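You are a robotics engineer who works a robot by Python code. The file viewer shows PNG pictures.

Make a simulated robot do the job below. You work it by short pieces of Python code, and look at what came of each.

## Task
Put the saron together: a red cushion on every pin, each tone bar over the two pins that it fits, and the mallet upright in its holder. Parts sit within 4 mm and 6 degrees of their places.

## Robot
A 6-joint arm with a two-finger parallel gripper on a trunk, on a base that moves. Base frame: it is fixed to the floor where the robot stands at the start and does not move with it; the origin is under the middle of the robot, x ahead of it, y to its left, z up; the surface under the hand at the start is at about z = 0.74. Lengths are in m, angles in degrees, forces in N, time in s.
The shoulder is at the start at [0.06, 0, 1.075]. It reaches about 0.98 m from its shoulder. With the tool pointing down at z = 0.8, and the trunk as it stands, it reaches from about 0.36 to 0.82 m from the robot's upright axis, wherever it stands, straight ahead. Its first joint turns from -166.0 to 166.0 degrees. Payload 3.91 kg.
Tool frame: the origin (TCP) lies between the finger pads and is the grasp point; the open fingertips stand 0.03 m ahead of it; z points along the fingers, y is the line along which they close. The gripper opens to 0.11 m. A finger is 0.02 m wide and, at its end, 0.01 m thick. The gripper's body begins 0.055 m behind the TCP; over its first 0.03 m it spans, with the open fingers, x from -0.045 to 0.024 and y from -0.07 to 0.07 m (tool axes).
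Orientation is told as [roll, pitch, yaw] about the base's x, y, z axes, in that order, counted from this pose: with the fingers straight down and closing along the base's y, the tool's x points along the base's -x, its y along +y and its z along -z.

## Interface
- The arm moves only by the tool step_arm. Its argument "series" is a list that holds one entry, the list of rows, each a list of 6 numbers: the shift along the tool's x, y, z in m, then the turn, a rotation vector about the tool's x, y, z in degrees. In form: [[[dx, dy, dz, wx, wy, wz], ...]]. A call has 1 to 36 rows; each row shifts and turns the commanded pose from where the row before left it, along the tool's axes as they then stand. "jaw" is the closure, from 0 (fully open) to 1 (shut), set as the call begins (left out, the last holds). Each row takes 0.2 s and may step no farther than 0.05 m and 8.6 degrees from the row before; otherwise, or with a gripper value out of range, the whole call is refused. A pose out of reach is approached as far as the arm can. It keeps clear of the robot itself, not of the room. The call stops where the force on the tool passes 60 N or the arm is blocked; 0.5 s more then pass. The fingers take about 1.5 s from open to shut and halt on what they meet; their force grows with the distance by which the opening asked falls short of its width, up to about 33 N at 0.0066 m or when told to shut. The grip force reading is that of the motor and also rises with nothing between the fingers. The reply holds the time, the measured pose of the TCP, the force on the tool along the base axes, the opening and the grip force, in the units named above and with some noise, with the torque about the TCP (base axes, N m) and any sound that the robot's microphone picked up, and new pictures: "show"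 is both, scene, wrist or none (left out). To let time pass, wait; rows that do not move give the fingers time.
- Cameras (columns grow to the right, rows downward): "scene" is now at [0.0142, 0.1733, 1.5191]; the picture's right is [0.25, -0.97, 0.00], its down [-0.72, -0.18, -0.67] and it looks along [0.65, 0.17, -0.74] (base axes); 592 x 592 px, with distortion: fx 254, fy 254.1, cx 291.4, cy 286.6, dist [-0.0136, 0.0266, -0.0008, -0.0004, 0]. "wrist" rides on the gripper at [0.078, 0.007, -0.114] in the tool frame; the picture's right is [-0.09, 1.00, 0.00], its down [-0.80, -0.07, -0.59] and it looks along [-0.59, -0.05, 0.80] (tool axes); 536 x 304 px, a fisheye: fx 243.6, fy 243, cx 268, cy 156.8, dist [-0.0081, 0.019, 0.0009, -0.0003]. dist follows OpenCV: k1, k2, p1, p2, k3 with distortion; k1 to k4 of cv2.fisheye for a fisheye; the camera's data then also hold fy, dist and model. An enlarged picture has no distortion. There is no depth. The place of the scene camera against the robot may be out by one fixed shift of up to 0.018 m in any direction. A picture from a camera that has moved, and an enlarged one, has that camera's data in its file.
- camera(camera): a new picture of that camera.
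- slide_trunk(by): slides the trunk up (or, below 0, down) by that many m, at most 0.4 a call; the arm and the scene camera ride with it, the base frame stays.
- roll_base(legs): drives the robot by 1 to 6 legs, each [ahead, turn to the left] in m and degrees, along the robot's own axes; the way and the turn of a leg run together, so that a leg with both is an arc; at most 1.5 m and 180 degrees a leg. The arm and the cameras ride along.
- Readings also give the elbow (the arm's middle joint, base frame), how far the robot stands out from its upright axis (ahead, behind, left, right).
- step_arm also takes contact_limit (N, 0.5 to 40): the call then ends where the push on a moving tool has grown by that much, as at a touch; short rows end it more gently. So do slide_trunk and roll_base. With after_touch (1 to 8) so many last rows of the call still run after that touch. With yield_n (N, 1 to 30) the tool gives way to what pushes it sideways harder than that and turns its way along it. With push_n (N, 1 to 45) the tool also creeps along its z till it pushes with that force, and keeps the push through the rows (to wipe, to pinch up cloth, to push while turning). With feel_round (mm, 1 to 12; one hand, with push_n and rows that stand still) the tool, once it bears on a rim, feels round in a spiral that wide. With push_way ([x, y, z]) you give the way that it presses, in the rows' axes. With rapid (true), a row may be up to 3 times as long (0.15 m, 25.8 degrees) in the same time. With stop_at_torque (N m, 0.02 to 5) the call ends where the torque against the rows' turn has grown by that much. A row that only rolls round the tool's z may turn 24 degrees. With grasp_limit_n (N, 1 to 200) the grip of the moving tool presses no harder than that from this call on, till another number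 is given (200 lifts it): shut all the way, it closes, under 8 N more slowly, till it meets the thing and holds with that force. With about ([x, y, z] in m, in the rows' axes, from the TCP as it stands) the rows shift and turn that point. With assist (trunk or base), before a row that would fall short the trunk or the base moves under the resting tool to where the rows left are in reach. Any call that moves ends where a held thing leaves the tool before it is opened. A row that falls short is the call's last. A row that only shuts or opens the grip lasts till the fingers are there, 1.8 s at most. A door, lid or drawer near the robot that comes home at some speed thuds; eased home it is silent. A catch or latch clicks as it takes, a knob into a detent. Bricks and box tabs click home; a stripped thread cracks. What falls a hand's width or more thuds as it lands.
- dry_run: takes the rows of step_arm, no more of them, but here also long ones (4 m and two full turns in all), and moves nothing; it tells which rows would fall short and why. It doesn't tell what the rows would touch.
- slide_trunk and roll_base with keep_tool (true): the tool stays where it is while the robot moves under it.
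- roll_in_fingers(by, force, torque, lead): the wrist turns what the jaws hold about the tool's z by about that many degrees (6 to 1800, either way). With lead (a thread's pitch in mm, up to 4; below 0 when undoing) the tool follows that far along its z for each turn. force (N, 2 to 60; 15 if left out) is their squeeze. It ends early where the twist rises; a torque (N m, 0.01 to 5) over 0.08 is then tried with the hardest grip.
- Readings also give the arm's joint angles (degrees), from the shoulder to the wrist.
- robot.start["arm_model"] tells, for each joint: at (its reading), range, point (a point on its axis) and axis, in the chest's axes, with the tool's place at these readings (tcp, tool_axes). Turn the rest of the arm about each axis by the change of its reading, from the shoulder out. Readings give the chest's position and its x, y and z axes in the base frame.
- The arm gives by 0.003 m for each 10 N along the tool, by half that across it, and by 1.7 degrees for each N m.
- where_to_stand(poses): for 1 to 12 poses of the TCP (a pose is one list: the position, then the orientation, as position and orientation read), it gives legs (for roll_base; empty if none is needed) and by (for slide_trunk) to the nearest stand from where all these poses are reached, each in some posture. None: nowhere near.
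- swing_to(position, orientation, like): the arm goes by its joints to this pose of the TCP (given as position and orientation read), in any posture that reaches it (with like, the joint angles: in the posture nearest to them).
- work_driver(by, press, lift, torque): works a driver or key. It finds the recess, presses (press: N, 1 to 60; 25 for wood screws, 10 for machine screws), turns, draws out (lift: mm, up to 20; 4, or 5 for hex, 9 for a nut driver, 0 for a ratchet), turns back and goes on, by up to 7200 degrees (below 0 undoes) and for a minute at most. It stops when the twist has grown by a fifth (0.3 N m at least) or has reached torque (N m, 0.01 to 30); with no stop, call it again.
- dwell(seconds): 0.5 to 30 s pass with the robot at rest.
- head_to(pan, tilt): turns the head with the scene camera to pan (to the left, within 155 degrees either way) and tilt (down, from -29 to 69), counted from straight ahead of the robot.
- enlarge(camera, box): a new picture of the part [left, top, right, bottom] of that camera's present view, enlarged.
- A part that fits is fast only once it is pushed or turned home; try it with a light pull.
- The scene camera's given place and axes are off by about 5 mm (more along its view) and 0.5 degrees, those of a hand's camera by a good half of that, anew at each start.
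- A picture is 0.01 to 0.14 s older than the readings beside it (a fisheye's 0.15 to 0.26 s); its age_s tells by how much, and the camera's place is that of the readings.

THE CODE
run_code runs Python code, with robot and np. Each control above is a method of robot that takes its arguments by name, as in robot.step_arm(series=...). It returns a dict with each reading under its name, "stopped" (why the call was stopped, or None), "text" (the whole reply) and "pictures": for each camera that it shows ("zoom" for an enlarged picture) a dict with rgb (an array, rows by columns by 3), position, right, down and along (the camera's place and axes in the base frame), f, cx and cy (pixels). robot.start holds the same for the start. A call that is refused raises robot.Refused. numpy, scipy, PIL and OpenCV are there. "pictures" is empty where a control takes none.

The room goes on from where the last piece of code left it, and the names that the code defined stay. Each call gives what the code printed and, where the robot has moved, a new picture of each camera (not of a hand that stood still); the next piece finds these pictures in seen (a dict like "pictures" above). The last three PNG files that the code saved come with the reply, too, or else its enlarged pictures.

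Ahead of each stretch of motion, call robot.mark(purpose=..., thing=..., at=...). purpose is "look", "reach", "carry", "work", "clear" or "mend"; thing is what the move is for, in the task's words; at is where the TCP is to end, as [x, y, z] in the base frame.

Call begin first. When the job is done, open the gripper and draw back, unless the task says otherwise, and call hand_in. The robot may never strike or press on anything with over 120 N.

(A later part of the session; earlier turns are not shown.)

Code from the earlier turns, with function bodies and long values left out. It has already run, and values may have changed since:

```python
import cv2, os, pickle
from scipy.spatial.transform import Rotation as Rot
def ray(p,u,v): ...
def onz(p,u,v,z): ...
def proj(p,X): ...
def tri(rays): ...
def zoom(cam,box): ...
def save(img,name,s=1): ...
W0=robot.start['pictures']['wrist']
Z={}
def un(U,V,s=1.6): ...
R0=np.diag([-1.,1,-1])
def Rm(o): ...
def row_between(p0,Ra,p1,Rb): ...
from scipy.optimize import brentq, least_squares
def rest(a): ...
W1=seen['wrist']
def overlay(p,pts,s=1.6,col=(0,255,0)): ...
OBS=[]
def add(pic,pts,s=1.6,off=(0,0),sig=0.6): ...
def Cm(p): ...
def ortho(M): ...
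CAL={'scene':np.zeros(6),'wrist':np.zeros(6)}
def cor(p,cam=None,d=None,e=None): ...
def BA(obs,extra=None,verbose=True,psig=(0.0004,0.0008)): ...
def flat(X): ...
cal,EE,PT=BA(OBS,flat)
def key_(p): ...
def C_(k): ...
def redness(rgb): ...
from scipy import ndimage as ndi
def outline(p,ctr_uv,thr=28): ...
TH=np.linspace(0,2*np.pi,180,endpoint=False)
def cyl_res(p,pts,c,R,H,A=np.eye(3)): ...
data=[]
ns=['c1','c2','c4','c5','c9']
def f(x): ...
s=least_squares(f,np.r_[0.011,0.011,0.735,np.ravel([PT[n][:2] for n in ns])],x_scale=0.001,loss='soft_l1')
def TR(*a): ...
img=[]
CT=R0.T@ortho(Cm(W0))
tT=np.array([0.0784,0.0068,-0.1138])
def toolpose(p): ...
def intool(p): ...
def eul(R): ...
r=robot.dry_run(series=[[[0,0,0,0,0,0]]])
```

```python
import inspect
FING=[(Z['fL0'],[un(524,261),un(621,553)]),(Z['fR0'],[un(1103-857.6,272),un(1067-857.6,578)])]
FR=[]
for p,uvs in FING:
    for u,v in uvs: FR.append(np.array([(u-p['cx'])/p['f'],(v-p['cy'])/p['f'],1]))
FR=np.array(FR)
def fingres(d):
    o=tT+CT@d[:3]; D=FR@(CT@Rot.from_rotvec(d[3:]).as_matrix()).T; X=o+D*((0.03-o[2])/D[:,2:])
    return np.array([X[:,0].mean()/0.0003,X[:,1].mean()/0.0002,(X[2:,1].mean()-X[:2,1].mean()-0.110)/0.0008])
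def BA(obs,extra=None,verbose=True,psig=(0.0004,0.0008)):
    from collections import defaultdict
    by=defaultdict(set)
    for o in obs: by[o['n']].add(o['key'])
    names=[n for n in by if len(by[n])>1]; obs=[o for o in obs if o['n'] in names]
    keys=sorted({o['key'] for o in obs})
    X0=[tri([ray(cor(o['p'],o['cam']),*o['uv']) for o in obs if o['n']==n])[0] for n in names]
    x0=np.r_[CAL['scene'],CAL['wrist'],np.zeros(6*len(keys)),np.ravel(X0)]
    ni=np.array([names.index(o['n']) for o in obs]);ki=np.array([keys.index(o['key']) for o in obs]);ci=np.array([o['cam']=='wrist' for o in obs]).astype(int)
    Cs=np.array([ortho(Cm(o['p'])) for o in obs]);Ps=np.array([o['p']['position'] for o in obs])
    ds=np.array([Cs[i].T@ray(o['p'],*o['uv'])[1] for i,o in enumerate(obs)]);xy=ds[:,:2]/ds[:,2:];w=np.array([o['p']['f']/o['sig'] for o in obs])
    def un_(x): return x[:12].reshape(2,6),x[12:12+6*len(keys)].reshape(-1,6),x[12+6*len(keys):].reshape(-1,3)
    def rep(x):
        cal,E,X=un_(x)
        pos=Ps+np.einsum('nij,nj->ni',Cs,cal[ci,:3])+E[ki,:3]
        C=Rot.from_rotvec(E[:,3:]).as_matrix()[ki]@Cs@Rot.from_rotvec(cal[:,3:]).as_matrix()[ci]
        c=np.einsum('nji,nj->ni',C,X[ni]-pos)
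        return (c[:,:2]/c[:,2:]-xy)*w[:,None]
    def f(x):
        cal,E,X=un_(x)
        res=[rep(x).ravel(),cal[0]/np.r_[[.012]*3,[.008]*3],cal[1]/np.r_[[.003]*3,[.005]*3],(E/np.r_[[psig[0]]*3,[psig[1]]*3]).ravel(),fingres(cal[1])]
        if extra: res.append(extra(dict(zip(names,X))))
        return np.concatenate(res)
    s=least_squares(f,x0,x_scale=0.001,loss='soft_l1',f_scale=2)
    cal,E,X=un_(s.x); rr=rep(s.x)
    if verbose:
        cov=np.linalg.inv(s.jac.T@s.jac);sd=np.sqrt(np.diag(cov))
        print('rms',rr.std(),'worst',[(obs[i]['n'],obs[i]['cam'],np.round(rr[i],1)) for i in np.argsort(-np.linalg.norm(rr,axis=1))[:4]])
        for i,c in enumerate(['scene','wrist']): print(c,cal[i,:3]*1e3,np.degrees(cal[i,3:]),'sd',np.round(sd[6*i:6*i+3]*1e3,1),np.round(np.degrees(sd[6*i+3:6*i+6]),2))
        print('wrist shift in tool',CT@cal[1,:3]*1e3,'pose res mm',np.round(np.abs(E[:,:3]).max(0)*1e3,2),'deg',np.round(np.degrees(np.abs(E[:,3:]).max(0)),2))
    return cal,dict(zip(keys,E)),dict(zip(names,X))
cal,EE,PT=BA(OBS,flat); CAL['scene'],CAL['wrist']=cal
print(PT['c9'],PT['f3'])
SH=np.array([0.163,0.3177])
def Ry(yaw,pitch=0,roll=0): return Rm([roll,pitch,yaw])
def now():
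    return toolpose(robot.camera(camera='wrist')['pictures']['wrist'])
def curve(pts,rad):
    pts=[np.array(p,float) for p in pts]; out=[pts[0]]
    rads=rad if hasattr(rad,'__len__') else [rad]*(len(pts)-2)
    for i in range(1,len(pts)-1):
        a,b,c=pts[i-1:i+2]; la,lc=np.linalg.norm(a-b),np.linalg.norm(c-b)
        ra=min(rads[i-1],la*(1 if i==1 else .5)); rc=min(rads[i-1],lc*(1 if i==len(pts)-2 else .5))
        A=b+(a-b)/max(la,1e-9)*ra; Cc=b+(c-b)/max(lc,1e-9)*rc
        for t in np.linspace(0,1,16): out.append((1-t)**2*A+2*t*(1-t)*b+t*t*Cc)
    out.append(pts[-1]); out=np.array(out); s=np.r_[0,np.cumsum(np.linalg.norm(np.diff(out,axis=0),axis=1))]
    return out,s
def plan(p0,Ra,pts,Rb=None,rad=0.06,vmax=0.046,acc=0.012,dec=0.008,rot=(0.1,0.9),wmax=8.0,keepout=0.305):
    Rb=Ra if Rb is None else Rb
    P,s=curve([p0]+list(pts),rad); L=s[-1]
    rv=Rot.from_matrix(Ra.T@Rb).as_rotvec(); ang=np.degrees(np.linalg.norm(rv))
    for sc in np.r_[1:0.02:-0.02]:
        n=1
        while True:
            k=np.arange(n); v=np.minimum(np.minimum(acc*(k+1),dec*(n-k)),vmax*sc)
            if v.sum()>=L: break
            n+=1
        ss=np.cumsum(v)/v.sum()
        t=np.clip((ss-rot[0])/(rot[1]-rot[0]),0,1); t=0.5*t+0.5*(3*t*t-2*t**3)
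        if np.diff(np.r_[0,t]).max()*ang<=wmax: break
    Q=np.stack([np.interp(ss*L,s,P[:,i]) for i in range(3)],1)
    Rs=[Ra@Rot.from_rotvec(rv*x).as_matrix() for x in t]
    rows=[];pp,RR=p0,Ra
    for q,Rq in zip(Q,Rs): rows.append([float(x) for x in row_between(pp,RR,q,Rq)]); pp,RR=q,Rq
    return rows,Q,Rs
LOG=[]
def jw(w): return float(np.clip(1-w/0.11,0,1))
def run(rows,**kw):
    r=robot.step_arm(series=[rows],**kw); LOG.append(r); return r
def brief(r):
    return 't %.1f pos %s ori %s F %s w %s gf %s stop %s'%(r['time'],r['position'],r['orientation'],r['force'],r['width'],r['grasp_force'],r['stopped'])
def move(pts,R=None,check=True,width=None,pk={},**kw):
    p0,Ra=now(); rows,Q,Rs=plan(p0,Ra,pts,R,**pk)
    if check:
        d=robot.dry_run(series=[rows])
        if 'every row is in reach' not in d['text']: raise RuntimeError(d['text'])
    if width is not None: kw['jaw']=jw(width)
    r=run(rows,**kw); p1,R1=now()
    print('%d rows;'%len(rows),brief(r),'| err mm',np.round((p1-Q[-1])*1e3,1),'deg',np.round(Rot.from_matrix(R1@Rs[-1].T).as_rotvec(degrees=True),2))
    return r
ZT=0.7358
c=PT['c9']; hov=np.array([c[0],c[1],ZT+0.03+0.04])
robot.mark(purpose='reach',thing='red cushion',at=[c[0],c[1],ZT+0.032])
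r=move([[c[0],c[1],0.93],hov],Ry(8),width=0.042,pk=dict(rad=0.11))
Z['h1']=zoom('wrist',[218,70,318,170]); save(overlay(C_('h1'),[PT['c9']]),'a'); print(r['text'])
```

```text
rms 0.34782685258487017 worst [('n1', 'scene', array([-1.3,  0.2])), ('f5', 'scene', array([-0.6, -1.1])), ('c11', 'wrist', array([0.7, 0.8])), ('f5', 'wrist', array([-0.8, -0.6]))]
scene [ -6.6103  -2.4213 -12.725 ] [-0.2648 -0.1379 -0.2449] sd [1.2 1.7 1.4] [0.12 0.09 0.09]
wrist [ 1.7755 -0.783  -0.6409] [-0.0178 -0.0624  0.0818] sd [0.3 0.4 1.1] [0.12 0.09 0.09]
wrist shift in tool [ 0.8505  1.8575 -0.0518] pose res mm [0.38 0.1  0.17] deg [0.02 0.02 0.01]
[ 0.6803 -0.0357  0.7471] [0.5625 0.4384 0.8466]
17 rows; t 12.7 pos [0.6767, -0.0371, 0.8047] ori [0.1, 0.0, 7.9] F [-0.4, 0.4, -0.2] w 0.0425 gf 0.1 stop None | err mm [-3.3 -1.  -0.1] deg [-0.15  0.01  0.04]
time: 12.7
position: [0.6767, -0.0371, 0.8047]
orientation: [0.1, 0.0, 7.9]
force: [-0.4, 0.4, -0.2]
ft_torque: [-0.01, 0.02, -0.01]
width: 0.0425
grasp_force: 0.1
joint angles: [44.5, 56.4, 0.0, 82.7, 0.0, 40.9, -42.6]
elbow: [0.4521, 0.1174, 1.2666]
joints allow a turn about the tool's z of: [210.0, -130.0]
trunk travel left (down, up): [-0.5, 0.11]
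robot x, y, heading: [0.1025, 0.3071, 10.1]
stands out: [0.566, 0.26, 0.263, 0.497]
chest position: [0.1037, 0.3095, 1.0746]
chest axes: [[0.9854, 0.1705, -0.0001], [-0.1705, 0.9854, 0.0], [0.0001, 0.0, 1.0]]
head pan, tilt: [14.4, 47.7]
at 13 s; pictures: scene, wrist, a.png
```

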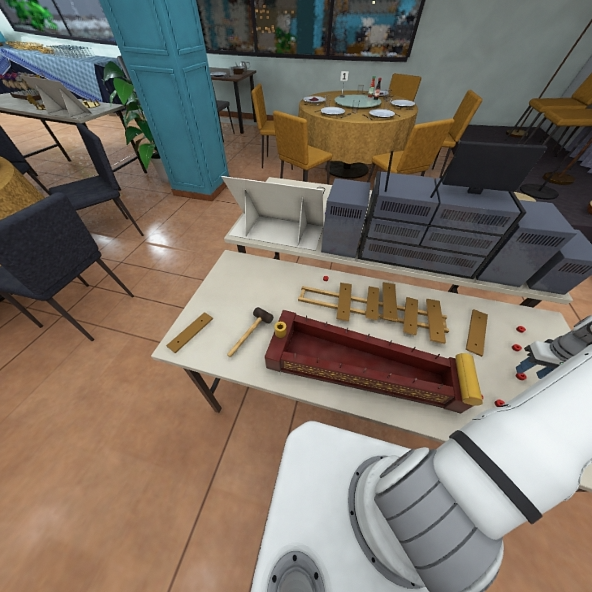

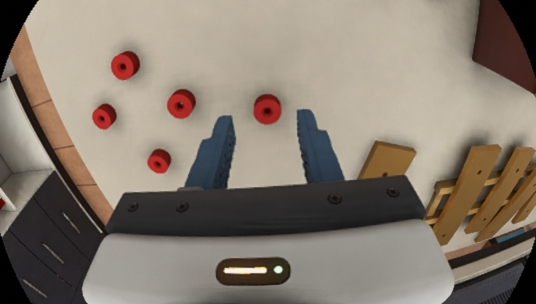

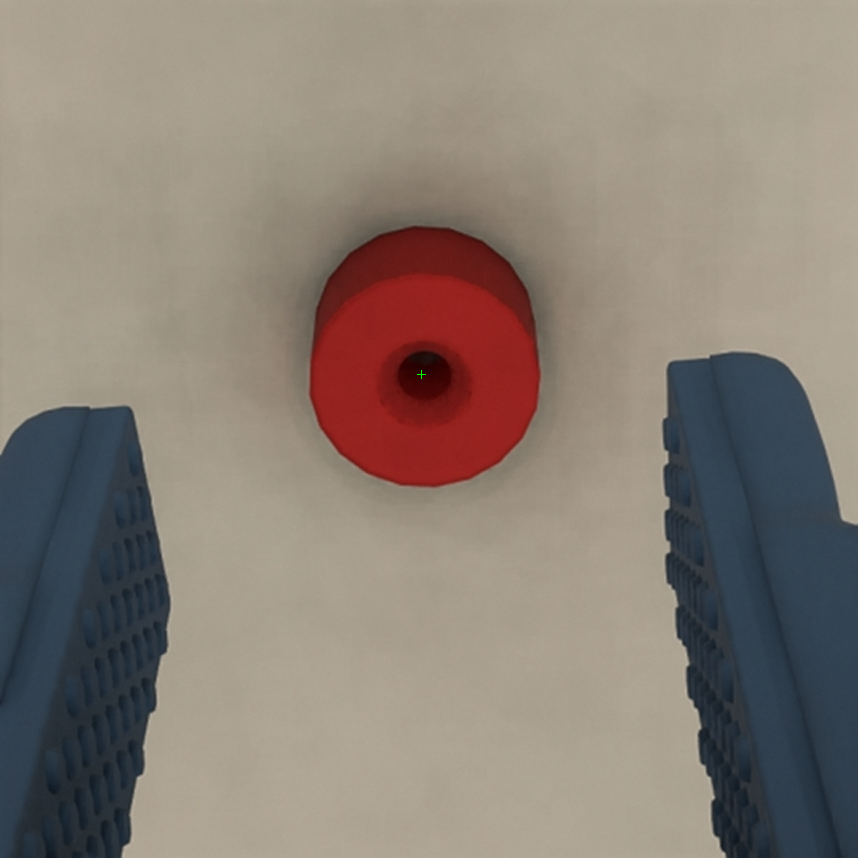

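```python
def fit_cush(p,guess,z0=None,A=np.eye(3),R=0.0109,H=0.0118):
    pts=outline(p,proj(p,np.array(guess)+A@[0,0,H]))[::2]
    if z0 is None: s=least_squares(lambda x:cyl_res(p,pts,x,R,H,A),guess,x_scale=0.001,loss='soft_l1'); return s.x,s.fun.std()
    s=least_squares(lambda x:cyl_res(p,pts,np.r_[x,z0],R,H,A),guess[:2],x_scale=0.001,loss='soft_l1'); return np.r_[s.x,z0],s.fun.std()
add('h1',dict(c9=(425,375)),sig=1.5)
cal,EE,PT=BA(OBS,flat); CAL['scene'],CAL['wrist']=cal
print(PT['c9']); ZT=PT['c9'][2]-0.0103
p=cor(Z['h1'])
print(fit_cush(p,np.r_[PT['c9'][:2],ZT]),fit_cush(p,np.r_[PT['c9'][:2],ZT],ZT))
c,_=fit_cush(p,np.r_[PT['c9'][:2],ZT],ZT)
g=np.array([c[0],c[1],ZT+0.03+0.0025])
r=move([g],Ry(8),pk=dict(acc=0.008,dec=0.005))
Z['g1']=zoom('wrist',[218,90,318,190]); save(Z['g1'],'a',1.6)
print(fit_cush(cor(Z['g1']),c),fit_cush(cor(Z['g1']),c,ZT),now()[0],ZT)
```

```text
rms 0.3471800668791308 worst [('n1', 'scene', array([-1.3,  0.2])), ('f5', 'scene', array([-0.6, -1.1])), ('c11', 'wrist', array([0.6, 0.8])), ('f5', 'wrist', array([-0.8, -0.6]))]
scene [ -6.4787  -2.3899 -12.6053] [-0.2629 -0.1499 -0.2546] sd [1.1 1.5 1.4] [0.1  0.08 0.08]
wrist [ 1.7332 -0.791  -0.6784] [-0.0209 -0.0462  0.0723] sd [0.3 0.4 1.1] [0.09 0.08 0.09]
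wrist shift in tool [ 0.8828  1.8179 -0.0772] pose res mm [0.42 0.09 0.17] deg [0.02 0.02 0.01]
[ 0.6803 -0.0354  0.7473]
(array([ 0.6801, -0.0354,  0.7379]), np.float64(0.25257787339364035)) (array([ 0.6805, -0.0354,  0.737 ]), np.float64(0.2537457844186784))
4 rows; t 13.9 pos [0.6826, -0.0352, 0.7708] ori [0.1, 0.0, 7.9] F [-0.4, -0.3, 3.0] w 0.0425 gf 0.2 stop None | err mm [1.  2.5 1.1] deg [-0.04 -0.09 -0.04]
(array([ 0.6792, -0.0335,  0.7385]), np.float64(0.31817860077947696)) (array([ 0.68  , -0.0335,  0.737 ]), np.float64(0.3369314007647505)) [ 0.6816 -0.0329  0.7706] 0.7370090819496579
at 14 s; pictures: scene, wrist, a.png
```

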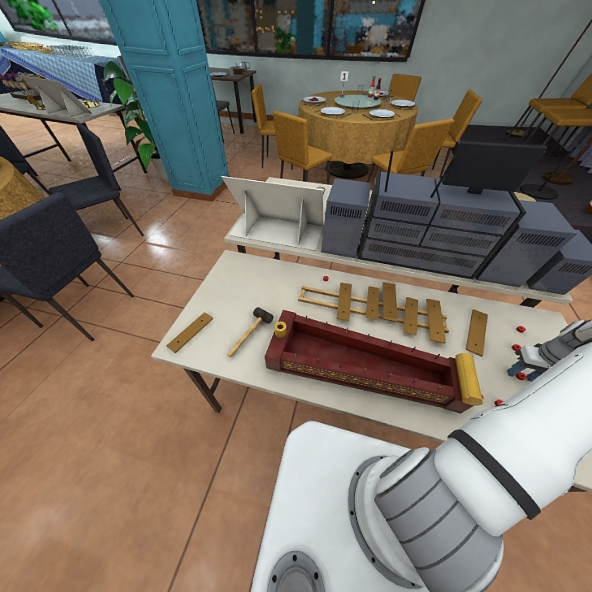

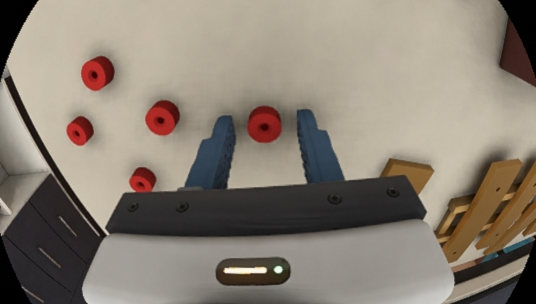

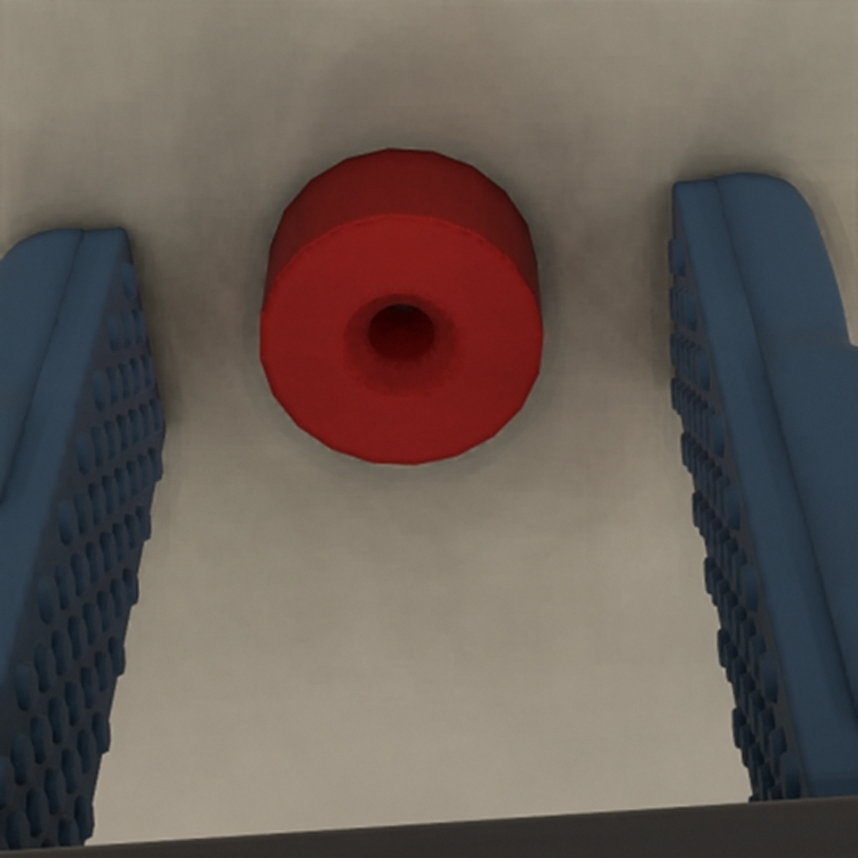

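```python
def TP(p):
    C=CT@Rot.from_rotvec(CAL['wrist'][3:]).as_matrix(); q=dict(p); q.update(position=tT+CT@CAL['wrist'][:3],right=C[:,0],down=C[:,1],along=C[:,2]); return q
FL=np.diag([1.,-1,-1])
print('before',fit_cush(TP(Z['g1']),[0,0,0.032],A=FL))
r=run([[0]*6],jaw=1.0,grasp_limit_n=14); print(r['text'])
Z['g2']=zoom('wrist',[218,90,318,190]); save(Z['g2'],'a',1.6)
print('after',fit_cush(TP(Z['g2']),[0,0,0.032],A=FL),now()[0])
```

```text
before (array([ 0.0024, -0.0003,  0.0322]), np.float64(0.31566599896052655))
time: 15.7
position: [0.6824, -0.035, 0.7708]
orientation: [0.1, 0.0, 7.9]
force: [-0.4, 0.5, 3.3]
mean force: [-0.23, 0.3, 3.07]
ft_torque: [-0.02, 0.0, -0.01]
width: 0.0203
grasp_force: 12.5
joint angles: [44.0, 60.4, 0.0, 80.7, 0.0, 38.8, -42.2]
elbow: [0.4638, 0.1117, 1.2398]
joints allow a turn about the tool's z of: [210.0, -130.0]
trunk travel left (down, up): [-0.5, 0.11]
robot x, y, heading: [0.1025, 0.3071, 10.1]
stands out: [0.571, 0.26, 0.263, 0.496]
chest position: [0.1035, 0.3096, 1.0746]
chest axes: [[0.9854, 0.1705, 0.0001], [-0.1705, 0.9854, -0.0001], [-0.0001, 0.0001, 1.0]]
head pan, tilt: [14.4, 47.7]
after (array([ 0.0024, -0.0002,  0.0324]), np.float64(2.050074388210616)) [ 0.6813 -0.0327  0.7706]
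at 16 s; pictures: scene, wrist, a.png
```

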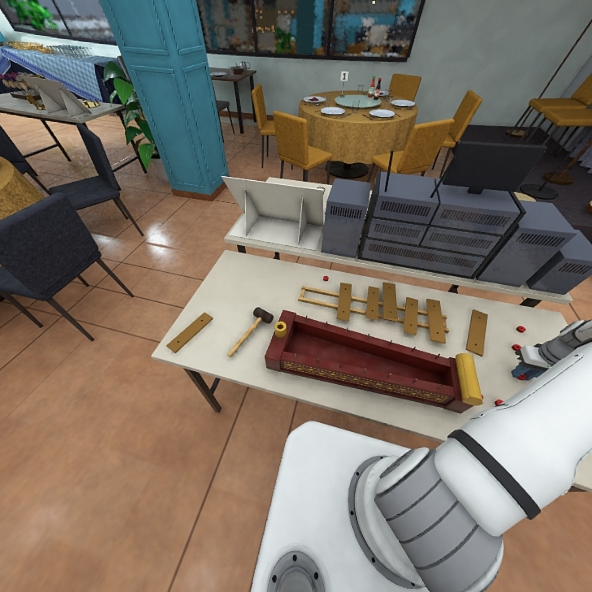

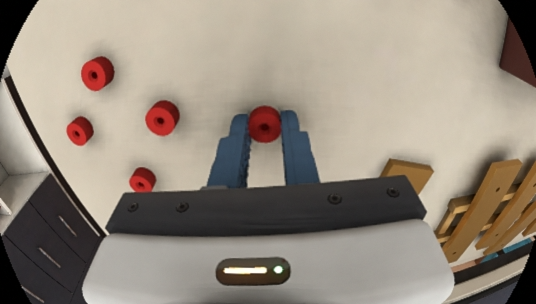

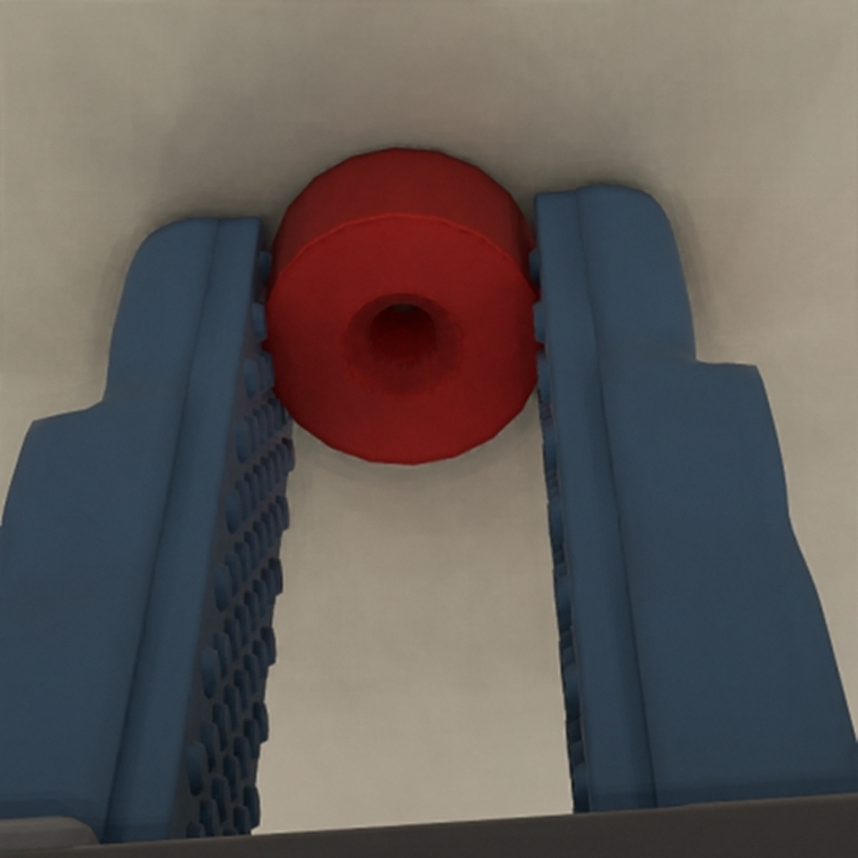

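```python
CMD=[np.array([0.6830,-0.0348,0.7697]),Ry(8)]
HIST=[]
def move(pts,R=None,check=True,width=None,pk={},quiet=False,**kw):
    rows,Q,Rs=plan(CMD[0],CMD[1],pts,R,**pk)
    if check:
        d=robot.dry_run(series=[rows])
        if 'every row is in reach' not in d['text']: raise RuntimeError(d['text'])
    if width is not None: kw['jaw']=jw(width)
    r=run(rows,**kw); p1,R1=now(); CMD[0],CMD[1]=Q[-1].copy(),Rs[-1]
    e=np.array(r['position'])-Q[-1]; HIST.append((Q[-1],Rs[-1],r,p1,R1))
    if not quiet: print('%d rows;'%len(rows),brief(r),'| read-cmd',np.round(e*1e3,1),'cam-cmd',np.round((p1-Q[-1])*1e3,1),'deg',np.round(Rot.from_matrix(R1@Rs[-1].T).as_rotvec(degrees=True),2))
    return r
held=fit_cush(TP(Z['g2']),[0,0,0.032],A=FL)[0]
pin=PT['f6']; print(pin)
R=Ry(8); tg=pin-R@held
robot.mark(purpose='carry',thing='red cushion',at=[tg[0],tg[1],tg[2]-0.03])
r=move([[*CMD[0][:2],0.95],[tg[0],tg[1],0.95],tg+[0,0,0.028]],R,pk=dict(rad=[0.09,0.03]))
Z['p1']=zoom('wrist',[218,60,318,160]); save(overlay(cor(Z['p1']),[pin,pin-[0,0,.03]]),'a')
print(fit_cush(TP(Z['p1']),[0,0,0.032],A=FL))
```

```text
[0.5799 0.2349 0.8468]
14 rows; t 18.8 pos [0.5823, 0.2382, 0.9071] ori [0.3, 0.1, 8.0] F [0.5, -0.2, -0.1] w 0.0202 gf 12.7 stop None | read-cmd [ 0.   2.8 -0. ] cam-cmd [0.4 1.3 1.3] deg [0.26 0.01 0.03]
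(array([ 0.0021, -0.0002,  0.0328]), np.float64(2.5442727747433023))
at 19 s; pictures: scene, wrist, a.png
```

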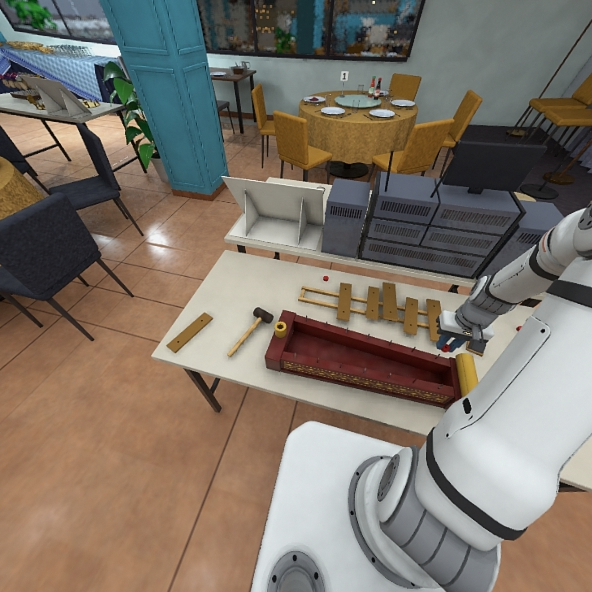

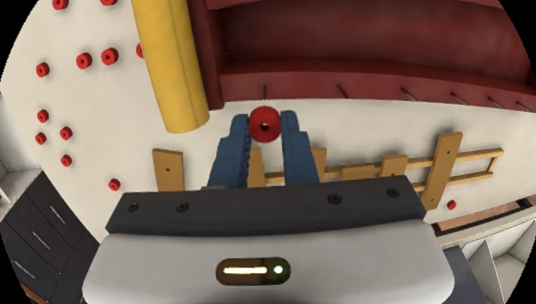

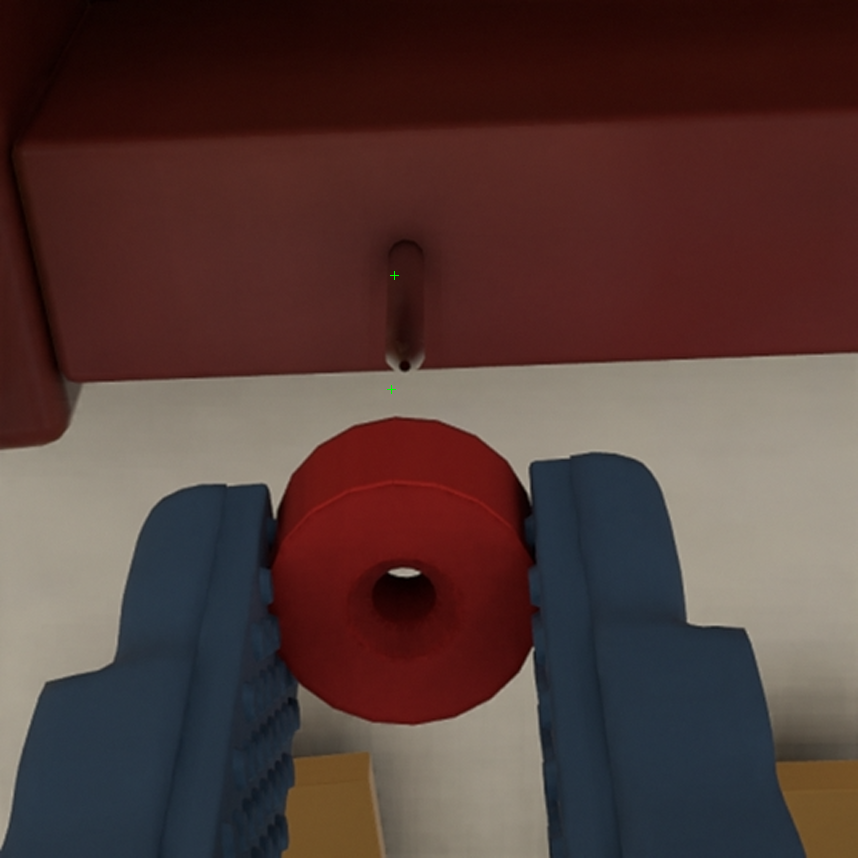

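```python
PINS={k:PT[k].copy() for k in PT if k[0] in 'nf' and len(k)==2}
def zoom_at(X,size=70,cam='wrist',full=None):
    full=full or robot.camera(camera=cam)['pictures'][cam]
    u,v=proj(cor(full,cam),X); Hh,Ww=full['rgb'].shape[:2]
    if not(4<u<Ww-4 and 4<v<Hh-4): return None
    l=np.clip(u-size/2,0,Ww-size);t=np.clip(v-size/2,0,Hh-size)
    return zoom(cam,[l,t,l+size,t+size])
def find_dot(p,uv,rad_px,search):
    g=np.log(p['rgb'].astype(float).mean(2)+8)
    s=rad_px/1.25
    L=ndi.gaussian_laplace(g,s)*s*s
    Hxx=ndi.gaussian_filter(g,s,order=(0,2));Hyy=ndi.gaussian_filter(g,s,order=(2,0));Hxy=ndi.gaussian_filter(g,s,order=(1,1))
    lam=(0.5*(Hxx+Hyy)-np.sqrt(0.25*(Hxx-Hyy)**2+Hxy**2))*s*s
    yy,xx=np.mgrid[:g.shape[0],:g.shape[1]]; m=np.hypot(xx-uv[0],yy-uv[1])<search
    m[:3]=m[-3:]=False;m[:,:3]=m[:,-3:]=False
    if not m.any(): return None,0
    sc=np.where(m,lam,-9); i,j=np.unravel_index(sc.argmax(),sc.shape)
    def sub(a,b,c): return 0.5*(a-c)/(a-2*b+c) if a-2*b+c<0 else 0
    return np.array([j+np.clip(sub(*lam[i,j-1:j+2]),-1,1),i+np.clip(sub(*lam[i-1:i+2,j]),-1,1)]),lam[i,j]
def crop(p,uv,marks=(),half=40,s=3):
    M=np.array([[s,0,(half-uv[0])*s],[0,s,(half-uv[1])*s]],float)
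    img=cv2.warpAffine(p['rgb'],M,(2*half*s,2*half*s),flags=cv2.INTER_CUBIC)
    img=np.clip(255*(img/255.)**0.7,0,255).astype(np.uint8)
    for (u,v),col in marks: cv2.circle(img,(int(round((u-uv[0]+half)*s*16)),int(round((v-uv[1]+half)*s*16))),2*16,col,-1,cv2.LINE_AA,4)
    return img
def pin_obs(names,search=0.004,size=70):
    full=robot.camera(camera='wrist')['pictures']['wrist']; out=[]
    for n in names:
        z=zoom_at(PINS[n],size,full=full)
        if z is None: continue
        q=cor(z,'wrist'); uv=proj(q,PINS[n]); dep=(PINS[n]-q['position'])@q['along']
        d,sc=find_dot(z,uv,0.0006*z['f']/dep,search*z['f']/dep)
        if d is not None: out.append(dict(n=n,z=z,q=q,uv=d,sc=sc,pred=uv))
    return out
def solve_shift(ob,prior=0.002):
    def f(e): return np.concatenate([(proj(o['q'],PINS[o['n']]-e)-o['uv'])*((PINS[o['n']]-o['q']['position'])@o['q']['along'])/o['q']['f']/0.00015 for o in ob]+[e/prior])
    s=least_squares(f,np.zeros(3),x_scale=0.001,loss='cauchy',f_scale=2)
    return s.x,np.round(s.fun[:-3].reshape(-1,2)*0.15,2)
ob=pin_obs(['f6','f5','f4','f3','f2'])
print([(o['n'],round(o['sc'],3)) for o in ob]); e,res=solve_shift(ob); print(e,res)
save(np.hstack([crop(o['z'],o['uv'],[(o['uv'],(0,255,0))]) for o in ob]),'a')
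t,Rt=toolpose(ob[0]['z']); print('true tcp in map',t+e,'cmd',CMD[0],'pin in tool',Rt.T@(PINS['f6']-t-e))
```

```text
[('f6', np.float64(0.396)), ('f5', np.float64(0.333)), ('f4', np.float64(0.284)), ('f3', np.float64(0.261)), ('f2', np.float64(0.026))]
[ 0.0015 -0.0011  0.0038] [[-0.05 -0.6 ]
 [-0.02 -0.05]
 [ 0.26 -0.04]
 [-0.11  0.11]
 [ 0.02  0.61]]
true tcp in map [0.5842 0.2356 0.9122] cmd [0.5823 0.2354 0.9071] pin in tool [ 0.0043 -0.0004  0.0654]
at 19 s; pictures: a.png
```

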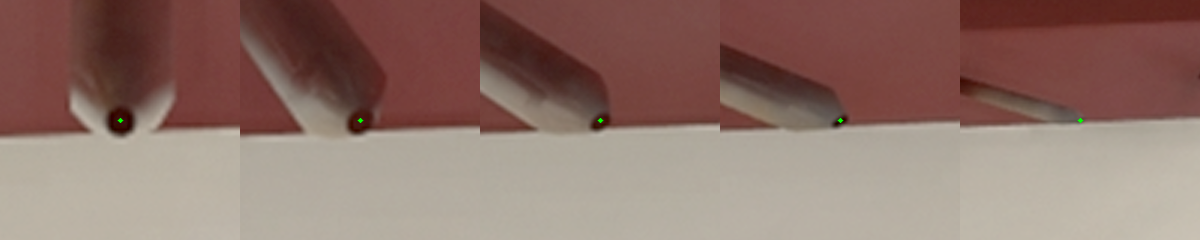

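```python
print(ray(Z['p1'],*un(405,366)),ray(ob[0]['z'],*ob[0]['uv']))
for o in ob[:4]: add(o['z'],{o['n']:o['uv']},s=1,sig=1.0)
add('g1',dict(c9=(402,333)),sig=2)
cal,EE,PT2=BA(OBS,flat,psig=(0.0012,0.0015))
for k in EE: print(k,EE[k][:3]*1e3,np.degrees(EE[k][3:]))
for n in ['f6','f5','f4','f3','f0','n0','n6','c9']: print(n,PT2[n],(PT2[n]-PT[n])*1e3)
print(np.linalg.norm(PT2['f6']-PT2['f0'])/6,np.linalg.norm(PT['f6']-PT['f0'])/6)
for o in ob: print(o['n'],o['z']['f'],o['z']['cx'],o['z']['cy'],o['uv'],o['pred'])
```

```text
(array([0.5041, 0.2319, 1.0222]), array([ 0.3906,  0.0137, -0.9204])) (array([0.5041, 0.2319, 1.0222]), array([ 0.3903,  0.0132, -0.9206]))
rms 0.3127050938604577 worst [('f5', 'wrist', array([-0.7, -1. ])), ('n1', 'scene', array([-1.1,  0.1])), ('c11', 'wrist', array([0.6, 0.8])), ('f5', 'scene', array([-0.6, -0.7]))]
scene [ -7.2462  -1.595  -11.6462] [-0.2985 -0.1499 -0.3481] sd [1.9 2.1 2.3] [0.13 0.13 0.13]
wrist [ 1.6761 -0.6792 -0.6476] [ 0.0181 -0.0218  0.0365] sd [0.4 0.5 1.1] [0.13 0.12 0.14]
wrist shift in tool [ 0.78    1.7514 -0.1188] pose res mm [1.16 1.28 2.58] deg [0.06 0.02 0.05]
scene[0.0142 0.1733 1.5191] [-0.4815  0.0415  0.8218] [-0.0091  0.0216 -0.0096]
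scene[0.089  0.4817 1.5192] [ 0.3951  0.0792 -0.7197] [ 0.005  -0.0121  0.0217]
wrist[ 0.5984 -0.0406  0.9195] [-0.3407  0.4658 -0.1526] [0.007  0.0064 0.0035]
wrist[ 0.6028 -0.0369  0.8843] [-0.0274 -1.2842 -0.0302] [-0.014   0.0006 -0.008 ]
wrist[0.3499 0.0111 1.1681] [ 0.9662  0.3272 -0.7593] [ 0.033   0.0058 -0.0087]
wrist[0.4501 0.3801 1.1685] [-1.1587  0.6008 -1.022 ] [-0.058  -0.0003  0.0535]
wrist[0.5041 0.2319 1.0222] [ 0.6132 -0.3565  2.5847] [ 0.0286 -0.0187 -0.0446]
f6 [0.5795 0.2357 0.8459] [-0.3942  0.8021 -0.8156]
f5 [0.5736 0.3035 0.8458] [-0.8951  0.6773 -0.8385]
f4 [0.5676 0.3713 0.8457] [-0.8125  0.4911 -0.9712]
f3 [0.5614 0.4389 0.8459] [-1.0194  0.5447 -0.8389]
f0 [0.5434 0.6422 0.8459] [-1.3612  0.2251 -0.8586]
n0 [0.4048 0.6218 0.8459] [-1.151   0.087  -0.8582]
n6 [0.4886 0.222  0.8458] [-0.5077  0.5615 -0.8277]
c9 [ 0.6802 -0.0348  0.7465] [-0.0605  0.6225 -0.775 ]
0.06801215147567248 0.06809386069043172
f6 1728.4 306.0 676.7 [284.0268 261.6879] [272.7965 282.8972]
f5 1526.6 -286.6 652.6 [246.02   264.4095] [242.7453 287.5847]
f4 1093.0 -560.3 572.0 [221.3168 278.3304] [225.2637 294.9134]
f3 757.6 -615.4 498.4 [207.6528 283.7163] [212.1713 295.782 ]
f2 256.2 -13.5 549.2 [360.5973 472.5056] [363.4472 477.269 ]
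at 19 s; pictures: none, as the robot has not moved
```

```python
CAL['scene'],CAL['wrist']=cal; PT=PT2; PINS={k:PT[k].copy() for k in PT if k[0] in 'nf' and len(k)==2}
zs=zoom_at(PINS['f6']+[0,0,0.02],size=60,cam='scene'); Z['ps1']=zs
qs=C_(zs)
ob=pin_obs(['f6','f5','f4','f3']); e,res=solve_shift(ob,0.004); print(e,res)
t,Rt=toolpose(ob[0]['z']); held=fit_cush(TP(Z['p1']),[0,0,0.032],A=FL)[0]
cw=t+e+Rt@held; print('cushion bottom',cw,'pin',PINS['f6'],'diff',(cw-PINS['f6'])*1e3)
ring=np.c_[np.cos(TH),np.sin(TH),0*TH][::10]*0.0109
img=cv2.resize(zs['rgb'],None,fx=1.8,fy=1.8,interpolation=cv2.INTER_CUBIC)
for X in list(cw+ring)+list(cw+ring+[0,0,.0118])+[PINS['f6'],PINS['f5']]:
    u,v=proj(qs,X); cv2.circle(img,(int(((u+.5)*1.8-.5)*16),int(((v+.5)*1.8-.5)*16)),20,(0,255,0),-1,cv2.LINE_AA,4)
save(img,'a')
```

```text
[ 0.0008 -0.0003  0.0027] [[-0.02 -0.15]
 [-0.   -0.02]
 [ 0.06  0.08]
 [-0.03  0.07]]
cushion bottom [0.5814 0.2359 0.8783] pin [0.5795 0.2357 0.8459] diff [ 1.8645  0.239  32.3716]
at 19 s; pictures: a.png
```

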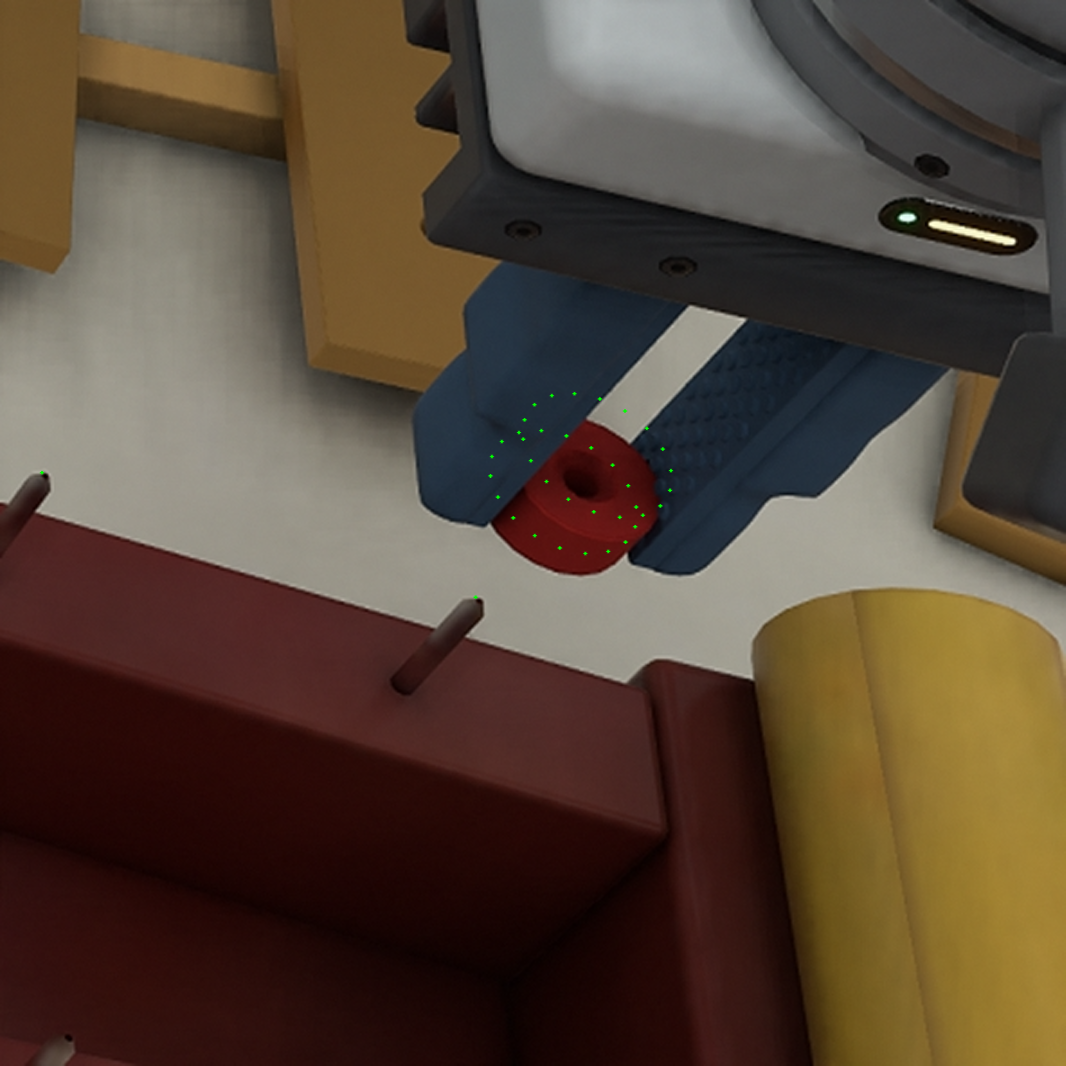

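```python
r=robot.dwell(seconds=0.5); print(brief(r))
ob=pin_obs(['f6','f5','f4','f3']); e,res=solve_shift(ob,0.004); print(e,res,[o['uv'] for o in ob],ray(ob[0]['z'],*ob[0]['uv']))
t,Rt=toolpose(ob[0]['z']); Z['p1b']=zoom('wrist',[218,60,318,160]); held=fit_cush(TP(Z['p1b']),[0,0,0.032],A=FL)[0]; print(held,t,eul(Rt))
cw=t+e+Rt@held; print('cushion bottom',cw,'pin',PINS['f6'],'diff',(cw-PINS['f6'])*1e3)
zs=zoom_at(PINS['f6']+[0,0,0.02],size=60,cam='scene'); qs=cor(zs,e=EE[key_(Z['ps1'])]); print(zs['position'],Z['ps1']['position'])
def dots(p,Xs,s=1.8,col=(0,255,0),img=None):
    img=cv2.resize(p['rgb'],None,fx=s,fy=s,interpolation=cv2.INTER_CUBIC) if img is None else img
    for X in Xs:
        u,v=proj(p,X)
        if abs(u)<3000 and abs(v)<3000: cv2.circle(img,(int(((u+.5)*s-.5)*16),int(((v+.5)*s-.5)*16)),20,col,-1,cv2.LINE_AA,4)
    return img
save(dots(qs,list(cw+ring)+list(cw+ring+[0,0,.0118])+[PINS['f6'],PINS['f5']])[300:750,250:800],'a')
```

```text
t 19.3 pos [0.5828, 0.2373, 0.9082] ori [0.3, 0.1, 8.0] F [0.6, -0.9, 1.4] w 0.0202 gf 12.6 stop None
[ 0.0002 -0.     -0.0023] [[-0.02 -0.08]
 [ 0.01  0.01]
 [ 0.04  0.06]
 [-0.03  0.01]] [array([268.8732, 289.586 ]), array([247.1312, 297.3574]), array([234.5361, 297.5922]), array([221.7897, 297.7731])] (array([0.504 , 0.2316, 1.0227]), array([ 0.4014,  0.0133, -0.9158]))
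[ 0.0021 -0.0002  0.0328] [0.5827 0.2363 0.909 ] [ 0.2383 -0.0732  8.0341]
cushion bottom [0.5808 0.2359 0.8739] pin [0.5795 0.2357 0.8459] diff [ 1.2645  0.2395 27.9769]
Traceback (most recent call last):
  File "code22", line 6, in <module>
    zs=zoom_at(PINS['f6']+[0,0,0.02],size=60,cam='scene'); qs=cor(zs,e=EE[key_(Z['ps1'])]); print(zs['position'],Z['ps1']['position'])
                                                                       ~~^^^^^^^^^^^^^^^^
KeyError: 'scene[0.0885 0.4823 1.5191]'
at 19 s; pictures: scene, wrist, 095_zoom.png, 096_zoom.png, 098_zoom.png
```

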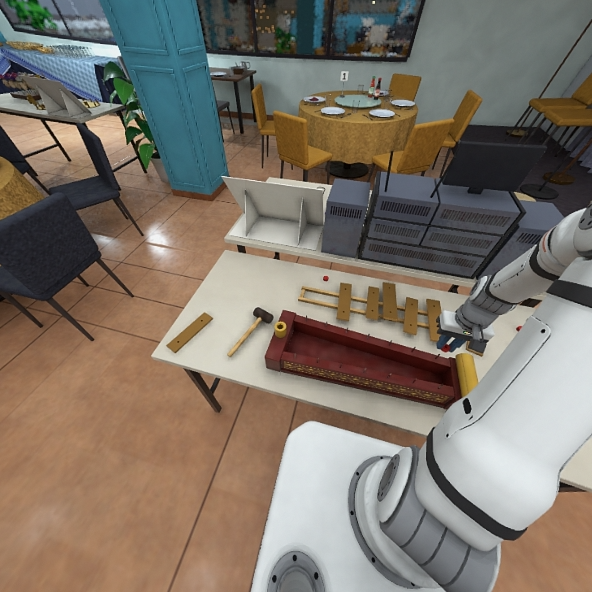

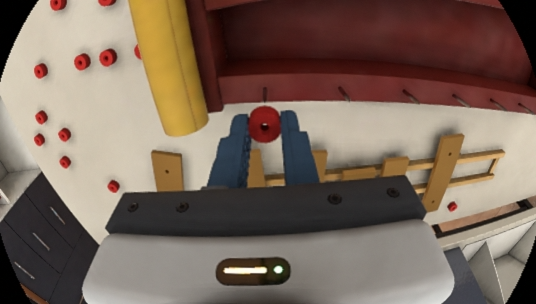

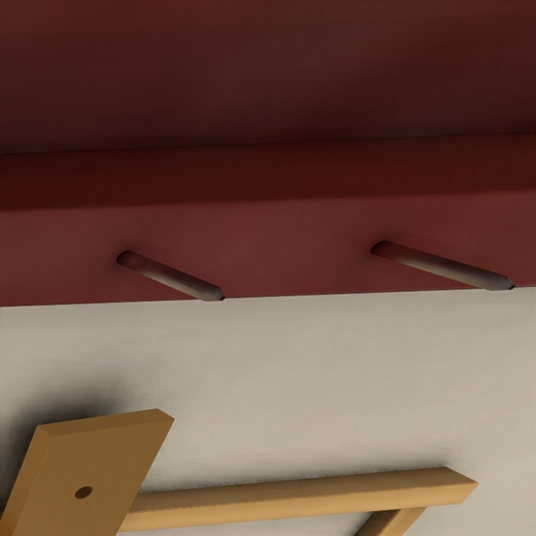

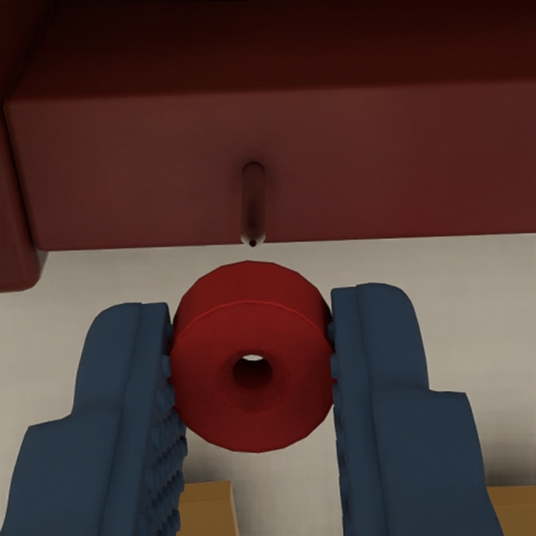

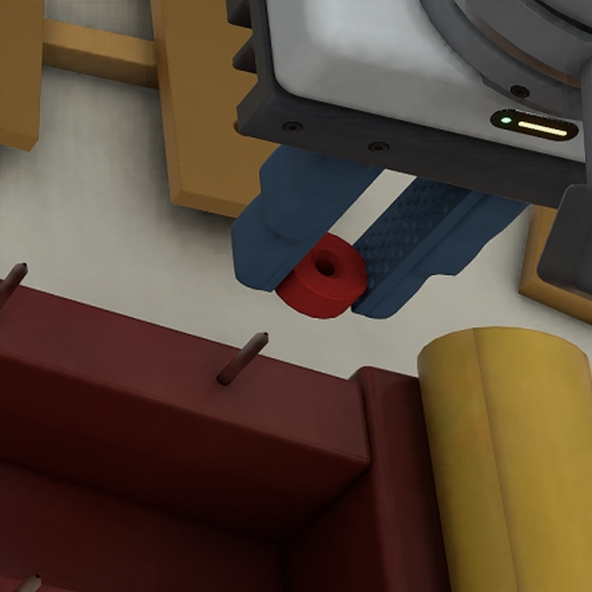

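```python
stale={key_(Z['h1']),key_(Z['g1']),key_(Z['p1'])}
OBS=[o for o in OBS if o['key'] not in stale]
for o in ob: add(o['z'],{o['n']:o['uv']},s=1,sig=1.0)
cal,EE,PT=BA(OBS,flat,psig=(0.0010,0.0012)); CAL['scene'],CAL['wrist']=cal; PINS={k:PT[k].copy() for k in PT if k[0] in 'nf' and len(k)==2}
ob=pin_obs(['f6','f5','f4','f3']); e,res=solve_shift(ob,0.004); print(e,res)
held=fit_cush(TP(Z['p1b']),[0,0,0.032],A=FL)[0]
d=PINS['f6']-(t+e+Rt@held); print('to go',d*1e3, PINS['f6'],PT['c9'])
def rows_to(pts,Rs=None):
    rows=[];pp,RR=CMD[0],CMD[1]
    for i,q in enumerate(pts):
        Rq=RR if Rs is None else Rs[i]
        rows.append([float(x) for x in row_between(pp,RR,q,Rq)]); pp,RR=np.array(q,float),Rq
    return rows,pp,RR
def lower(d,depth,limit=6,first=0.5,hold=2,**kw):
    p0=CMD[0].copy(); tot=-d[2]+depth; n=int(np.ceil(tot/0.005)); pts=[]
    for i in range(1,n+1):
        dz=tot*i/n; a=min(1,dz/max(-d[2]*first,1e-4)); pts.append(p0+[d[0]*a,d[1]*a,-dz])
    rows,pp,RR=rows_to(pts+[pts[-1]]*hold)
    r=run(rows,contact_limit=limit,**kw); CMD[0]=pp
    print('lower',brief(r),r.get('mean force'),'read-cmd',np.round((np.array(r['position'])-pp)*1e3,1))
    return r
r=lower(d,0.0297); print(r['text'])
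Z['p2']=zoom('wrist',[218,70,318,170]); zs=zoom_at(PINS['f6'],size=60,cam='scene'); save(np.hstack([Z['p2']['rgb'],zs['rgb'][:536]]),'a')
```

```text
rms 0.31412562800599325 worst [('f5', 'wrist', array([-0.8, -1. ])), ('n1', 'scene', array([-1.1,  0.1])), ('c11', 'wrist', array([0.6, 0.7])), ('f5', 'scene', array([-0.6, -0.7]))]
scene [ -7.1608  -2.8029 -12.3902] [-0.3015 -0.1098 -0.292 ] sd [1.8 2.  2.2] [0.13 0.12 0.13]
wrist [ 1.864  -0.727  -0.6663] [ 0.002  -0.087   0.0625] sd [0.4 0.5 1.1] [0.13 0.11 0.14]
wrist shift in tool [ 0.8129  1.943  -0.1057] pose res mm [0.9  0.52 0.75] deg [0.02 0.02 0.04]
[ 0.0002 -0.0006 -0.0004] [[-0.03 -0.09]
 [ 0.02  0.02]
 [ 0.03  0.03]
 [-0.03  0.04]]
to go [ -1.1648  -0.2688 -28.2289] [0.5796 0.2351 0.8475] [ 0.6798 -0.0353  0.7481]
lower t 22.1 pos [0.5821, 0.2362, 0.8609] ori [0.3, 0.1, 8.0] F [0.0, 0.0, 0.6] w 0.0197 gf 12.4 stop stopped in row 11: the force on the tool changed by as much as was asked; the commanded pose now lies on the row's line, as far along as the tool got None read-cmd [ 1.   1.1 11.7]
time: 22.1
position: [0.5821, 0.2362, 0.8609]
orientation: [0.3, 0.1, 8.0]
force: [0.0, 0.0, 0.6]
ft_torque: [0.03, 0.0, 0.0]
width: 0.0197
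grasp_force: 12.4
joint angles: [21.2, 32.4, 0.0, 124.3, 0.8, 23.3, -20.1]
elbow: [0.4012, 0.2722, 1.3934]
joints allow a turn about the tool's z of: [190.0, -150.0]
trunk travel left (down, up): [-0.5, 0.11]
robot x, y, heading: [0.1025, 0.3071, 10.1]
stands out: [0.515, 0.26, 0.263, 0.263]
chest position: [0.104, 0.3095, 1.0745]
chest axes: [[0.9853, 0.1705, -0.0004], [-0.1705, 0.9853, 0.0001], [0.0004, 0.0, 1.0]]
head pan, tilt: [14.4, 47.7]
stopped in row 11: the force on the tool changed by as much as was asked; the commanded pose now lies on the row's line, as far along as the tool got
at 22 s; pictures: scene, wrist, a.png
```

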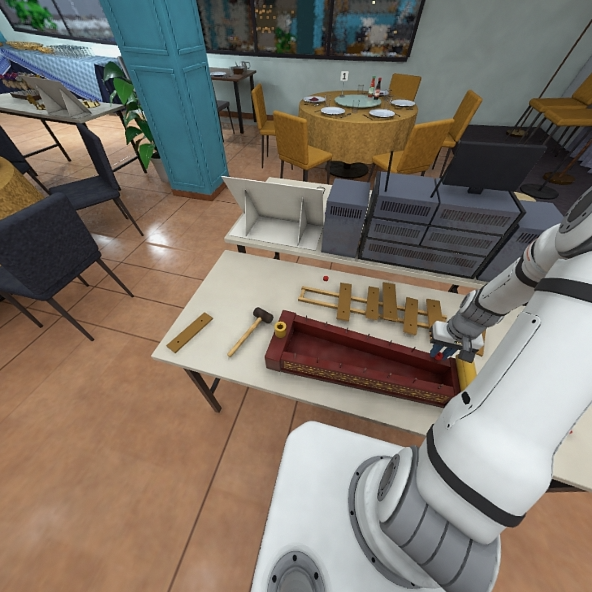

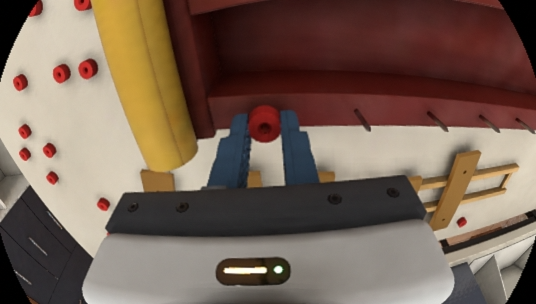

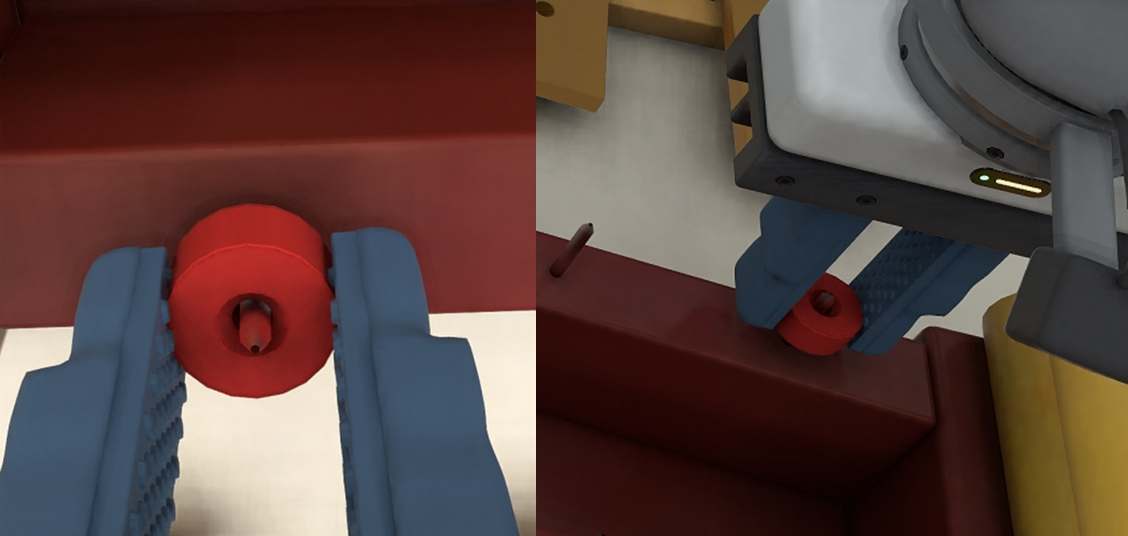

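```python
Z['p2z']=zoom('wrist',[238,95,293,150])
h2=fit_cush(TP(Z['p2']),[0,0,0.032],A=FL); print(held,h2)
ob=pin_obs(['f6','f5','f4','f3']); e,res=solve_shift(ob,0.004); print(e,res,[round(o['sc'],2) for o in ob])
t,Rt=toolpose(ob[0]['z']); print('tcp',t+e,eul(Rt),'pin in tool',Rt.T@(PINS['f6']-t-e))
q=TP(Z['p2z']); img=dots(q,list(h2[0]+ring)+list(h2[0]+ring-[0,0,.0118]),s=1.8); save(img,'a')
```

```text
[ 0.0021 -0.0002  0.0328] (array([ 0.0579,  0.0069, -0.052 ]), np.float64(60.07782813641875))
[0.0009 0.0007 0.0005] [[-0.04  0.03]
 [ 0.05  0.02]
 [ 0.03 -0.11]
 [-0.04  0.04]] [np.float64(0.21), np.float64(0.31), np.float64(0.42), np.float64(0.34)]
tcp [0.582  0.2352 0.8625] [0.3063 0.0939 7.9799] pin in tool [0.0023 0.0002 0.015 ]
Traceback (most recent call last):
  File "code24", line 6, in <module>
    q=TP(Z['p2z']); img=dots(q,list(h2[0]+ring)+list(h2[0]+ring-[0,0,.0118]),s=1.8); save(img,'a')
                        ^^^^
NameError: name 'dots' is not defined
at 22 s; pictures: 113_zoom.png, 114_zoom.png, 115_zoom.png
```

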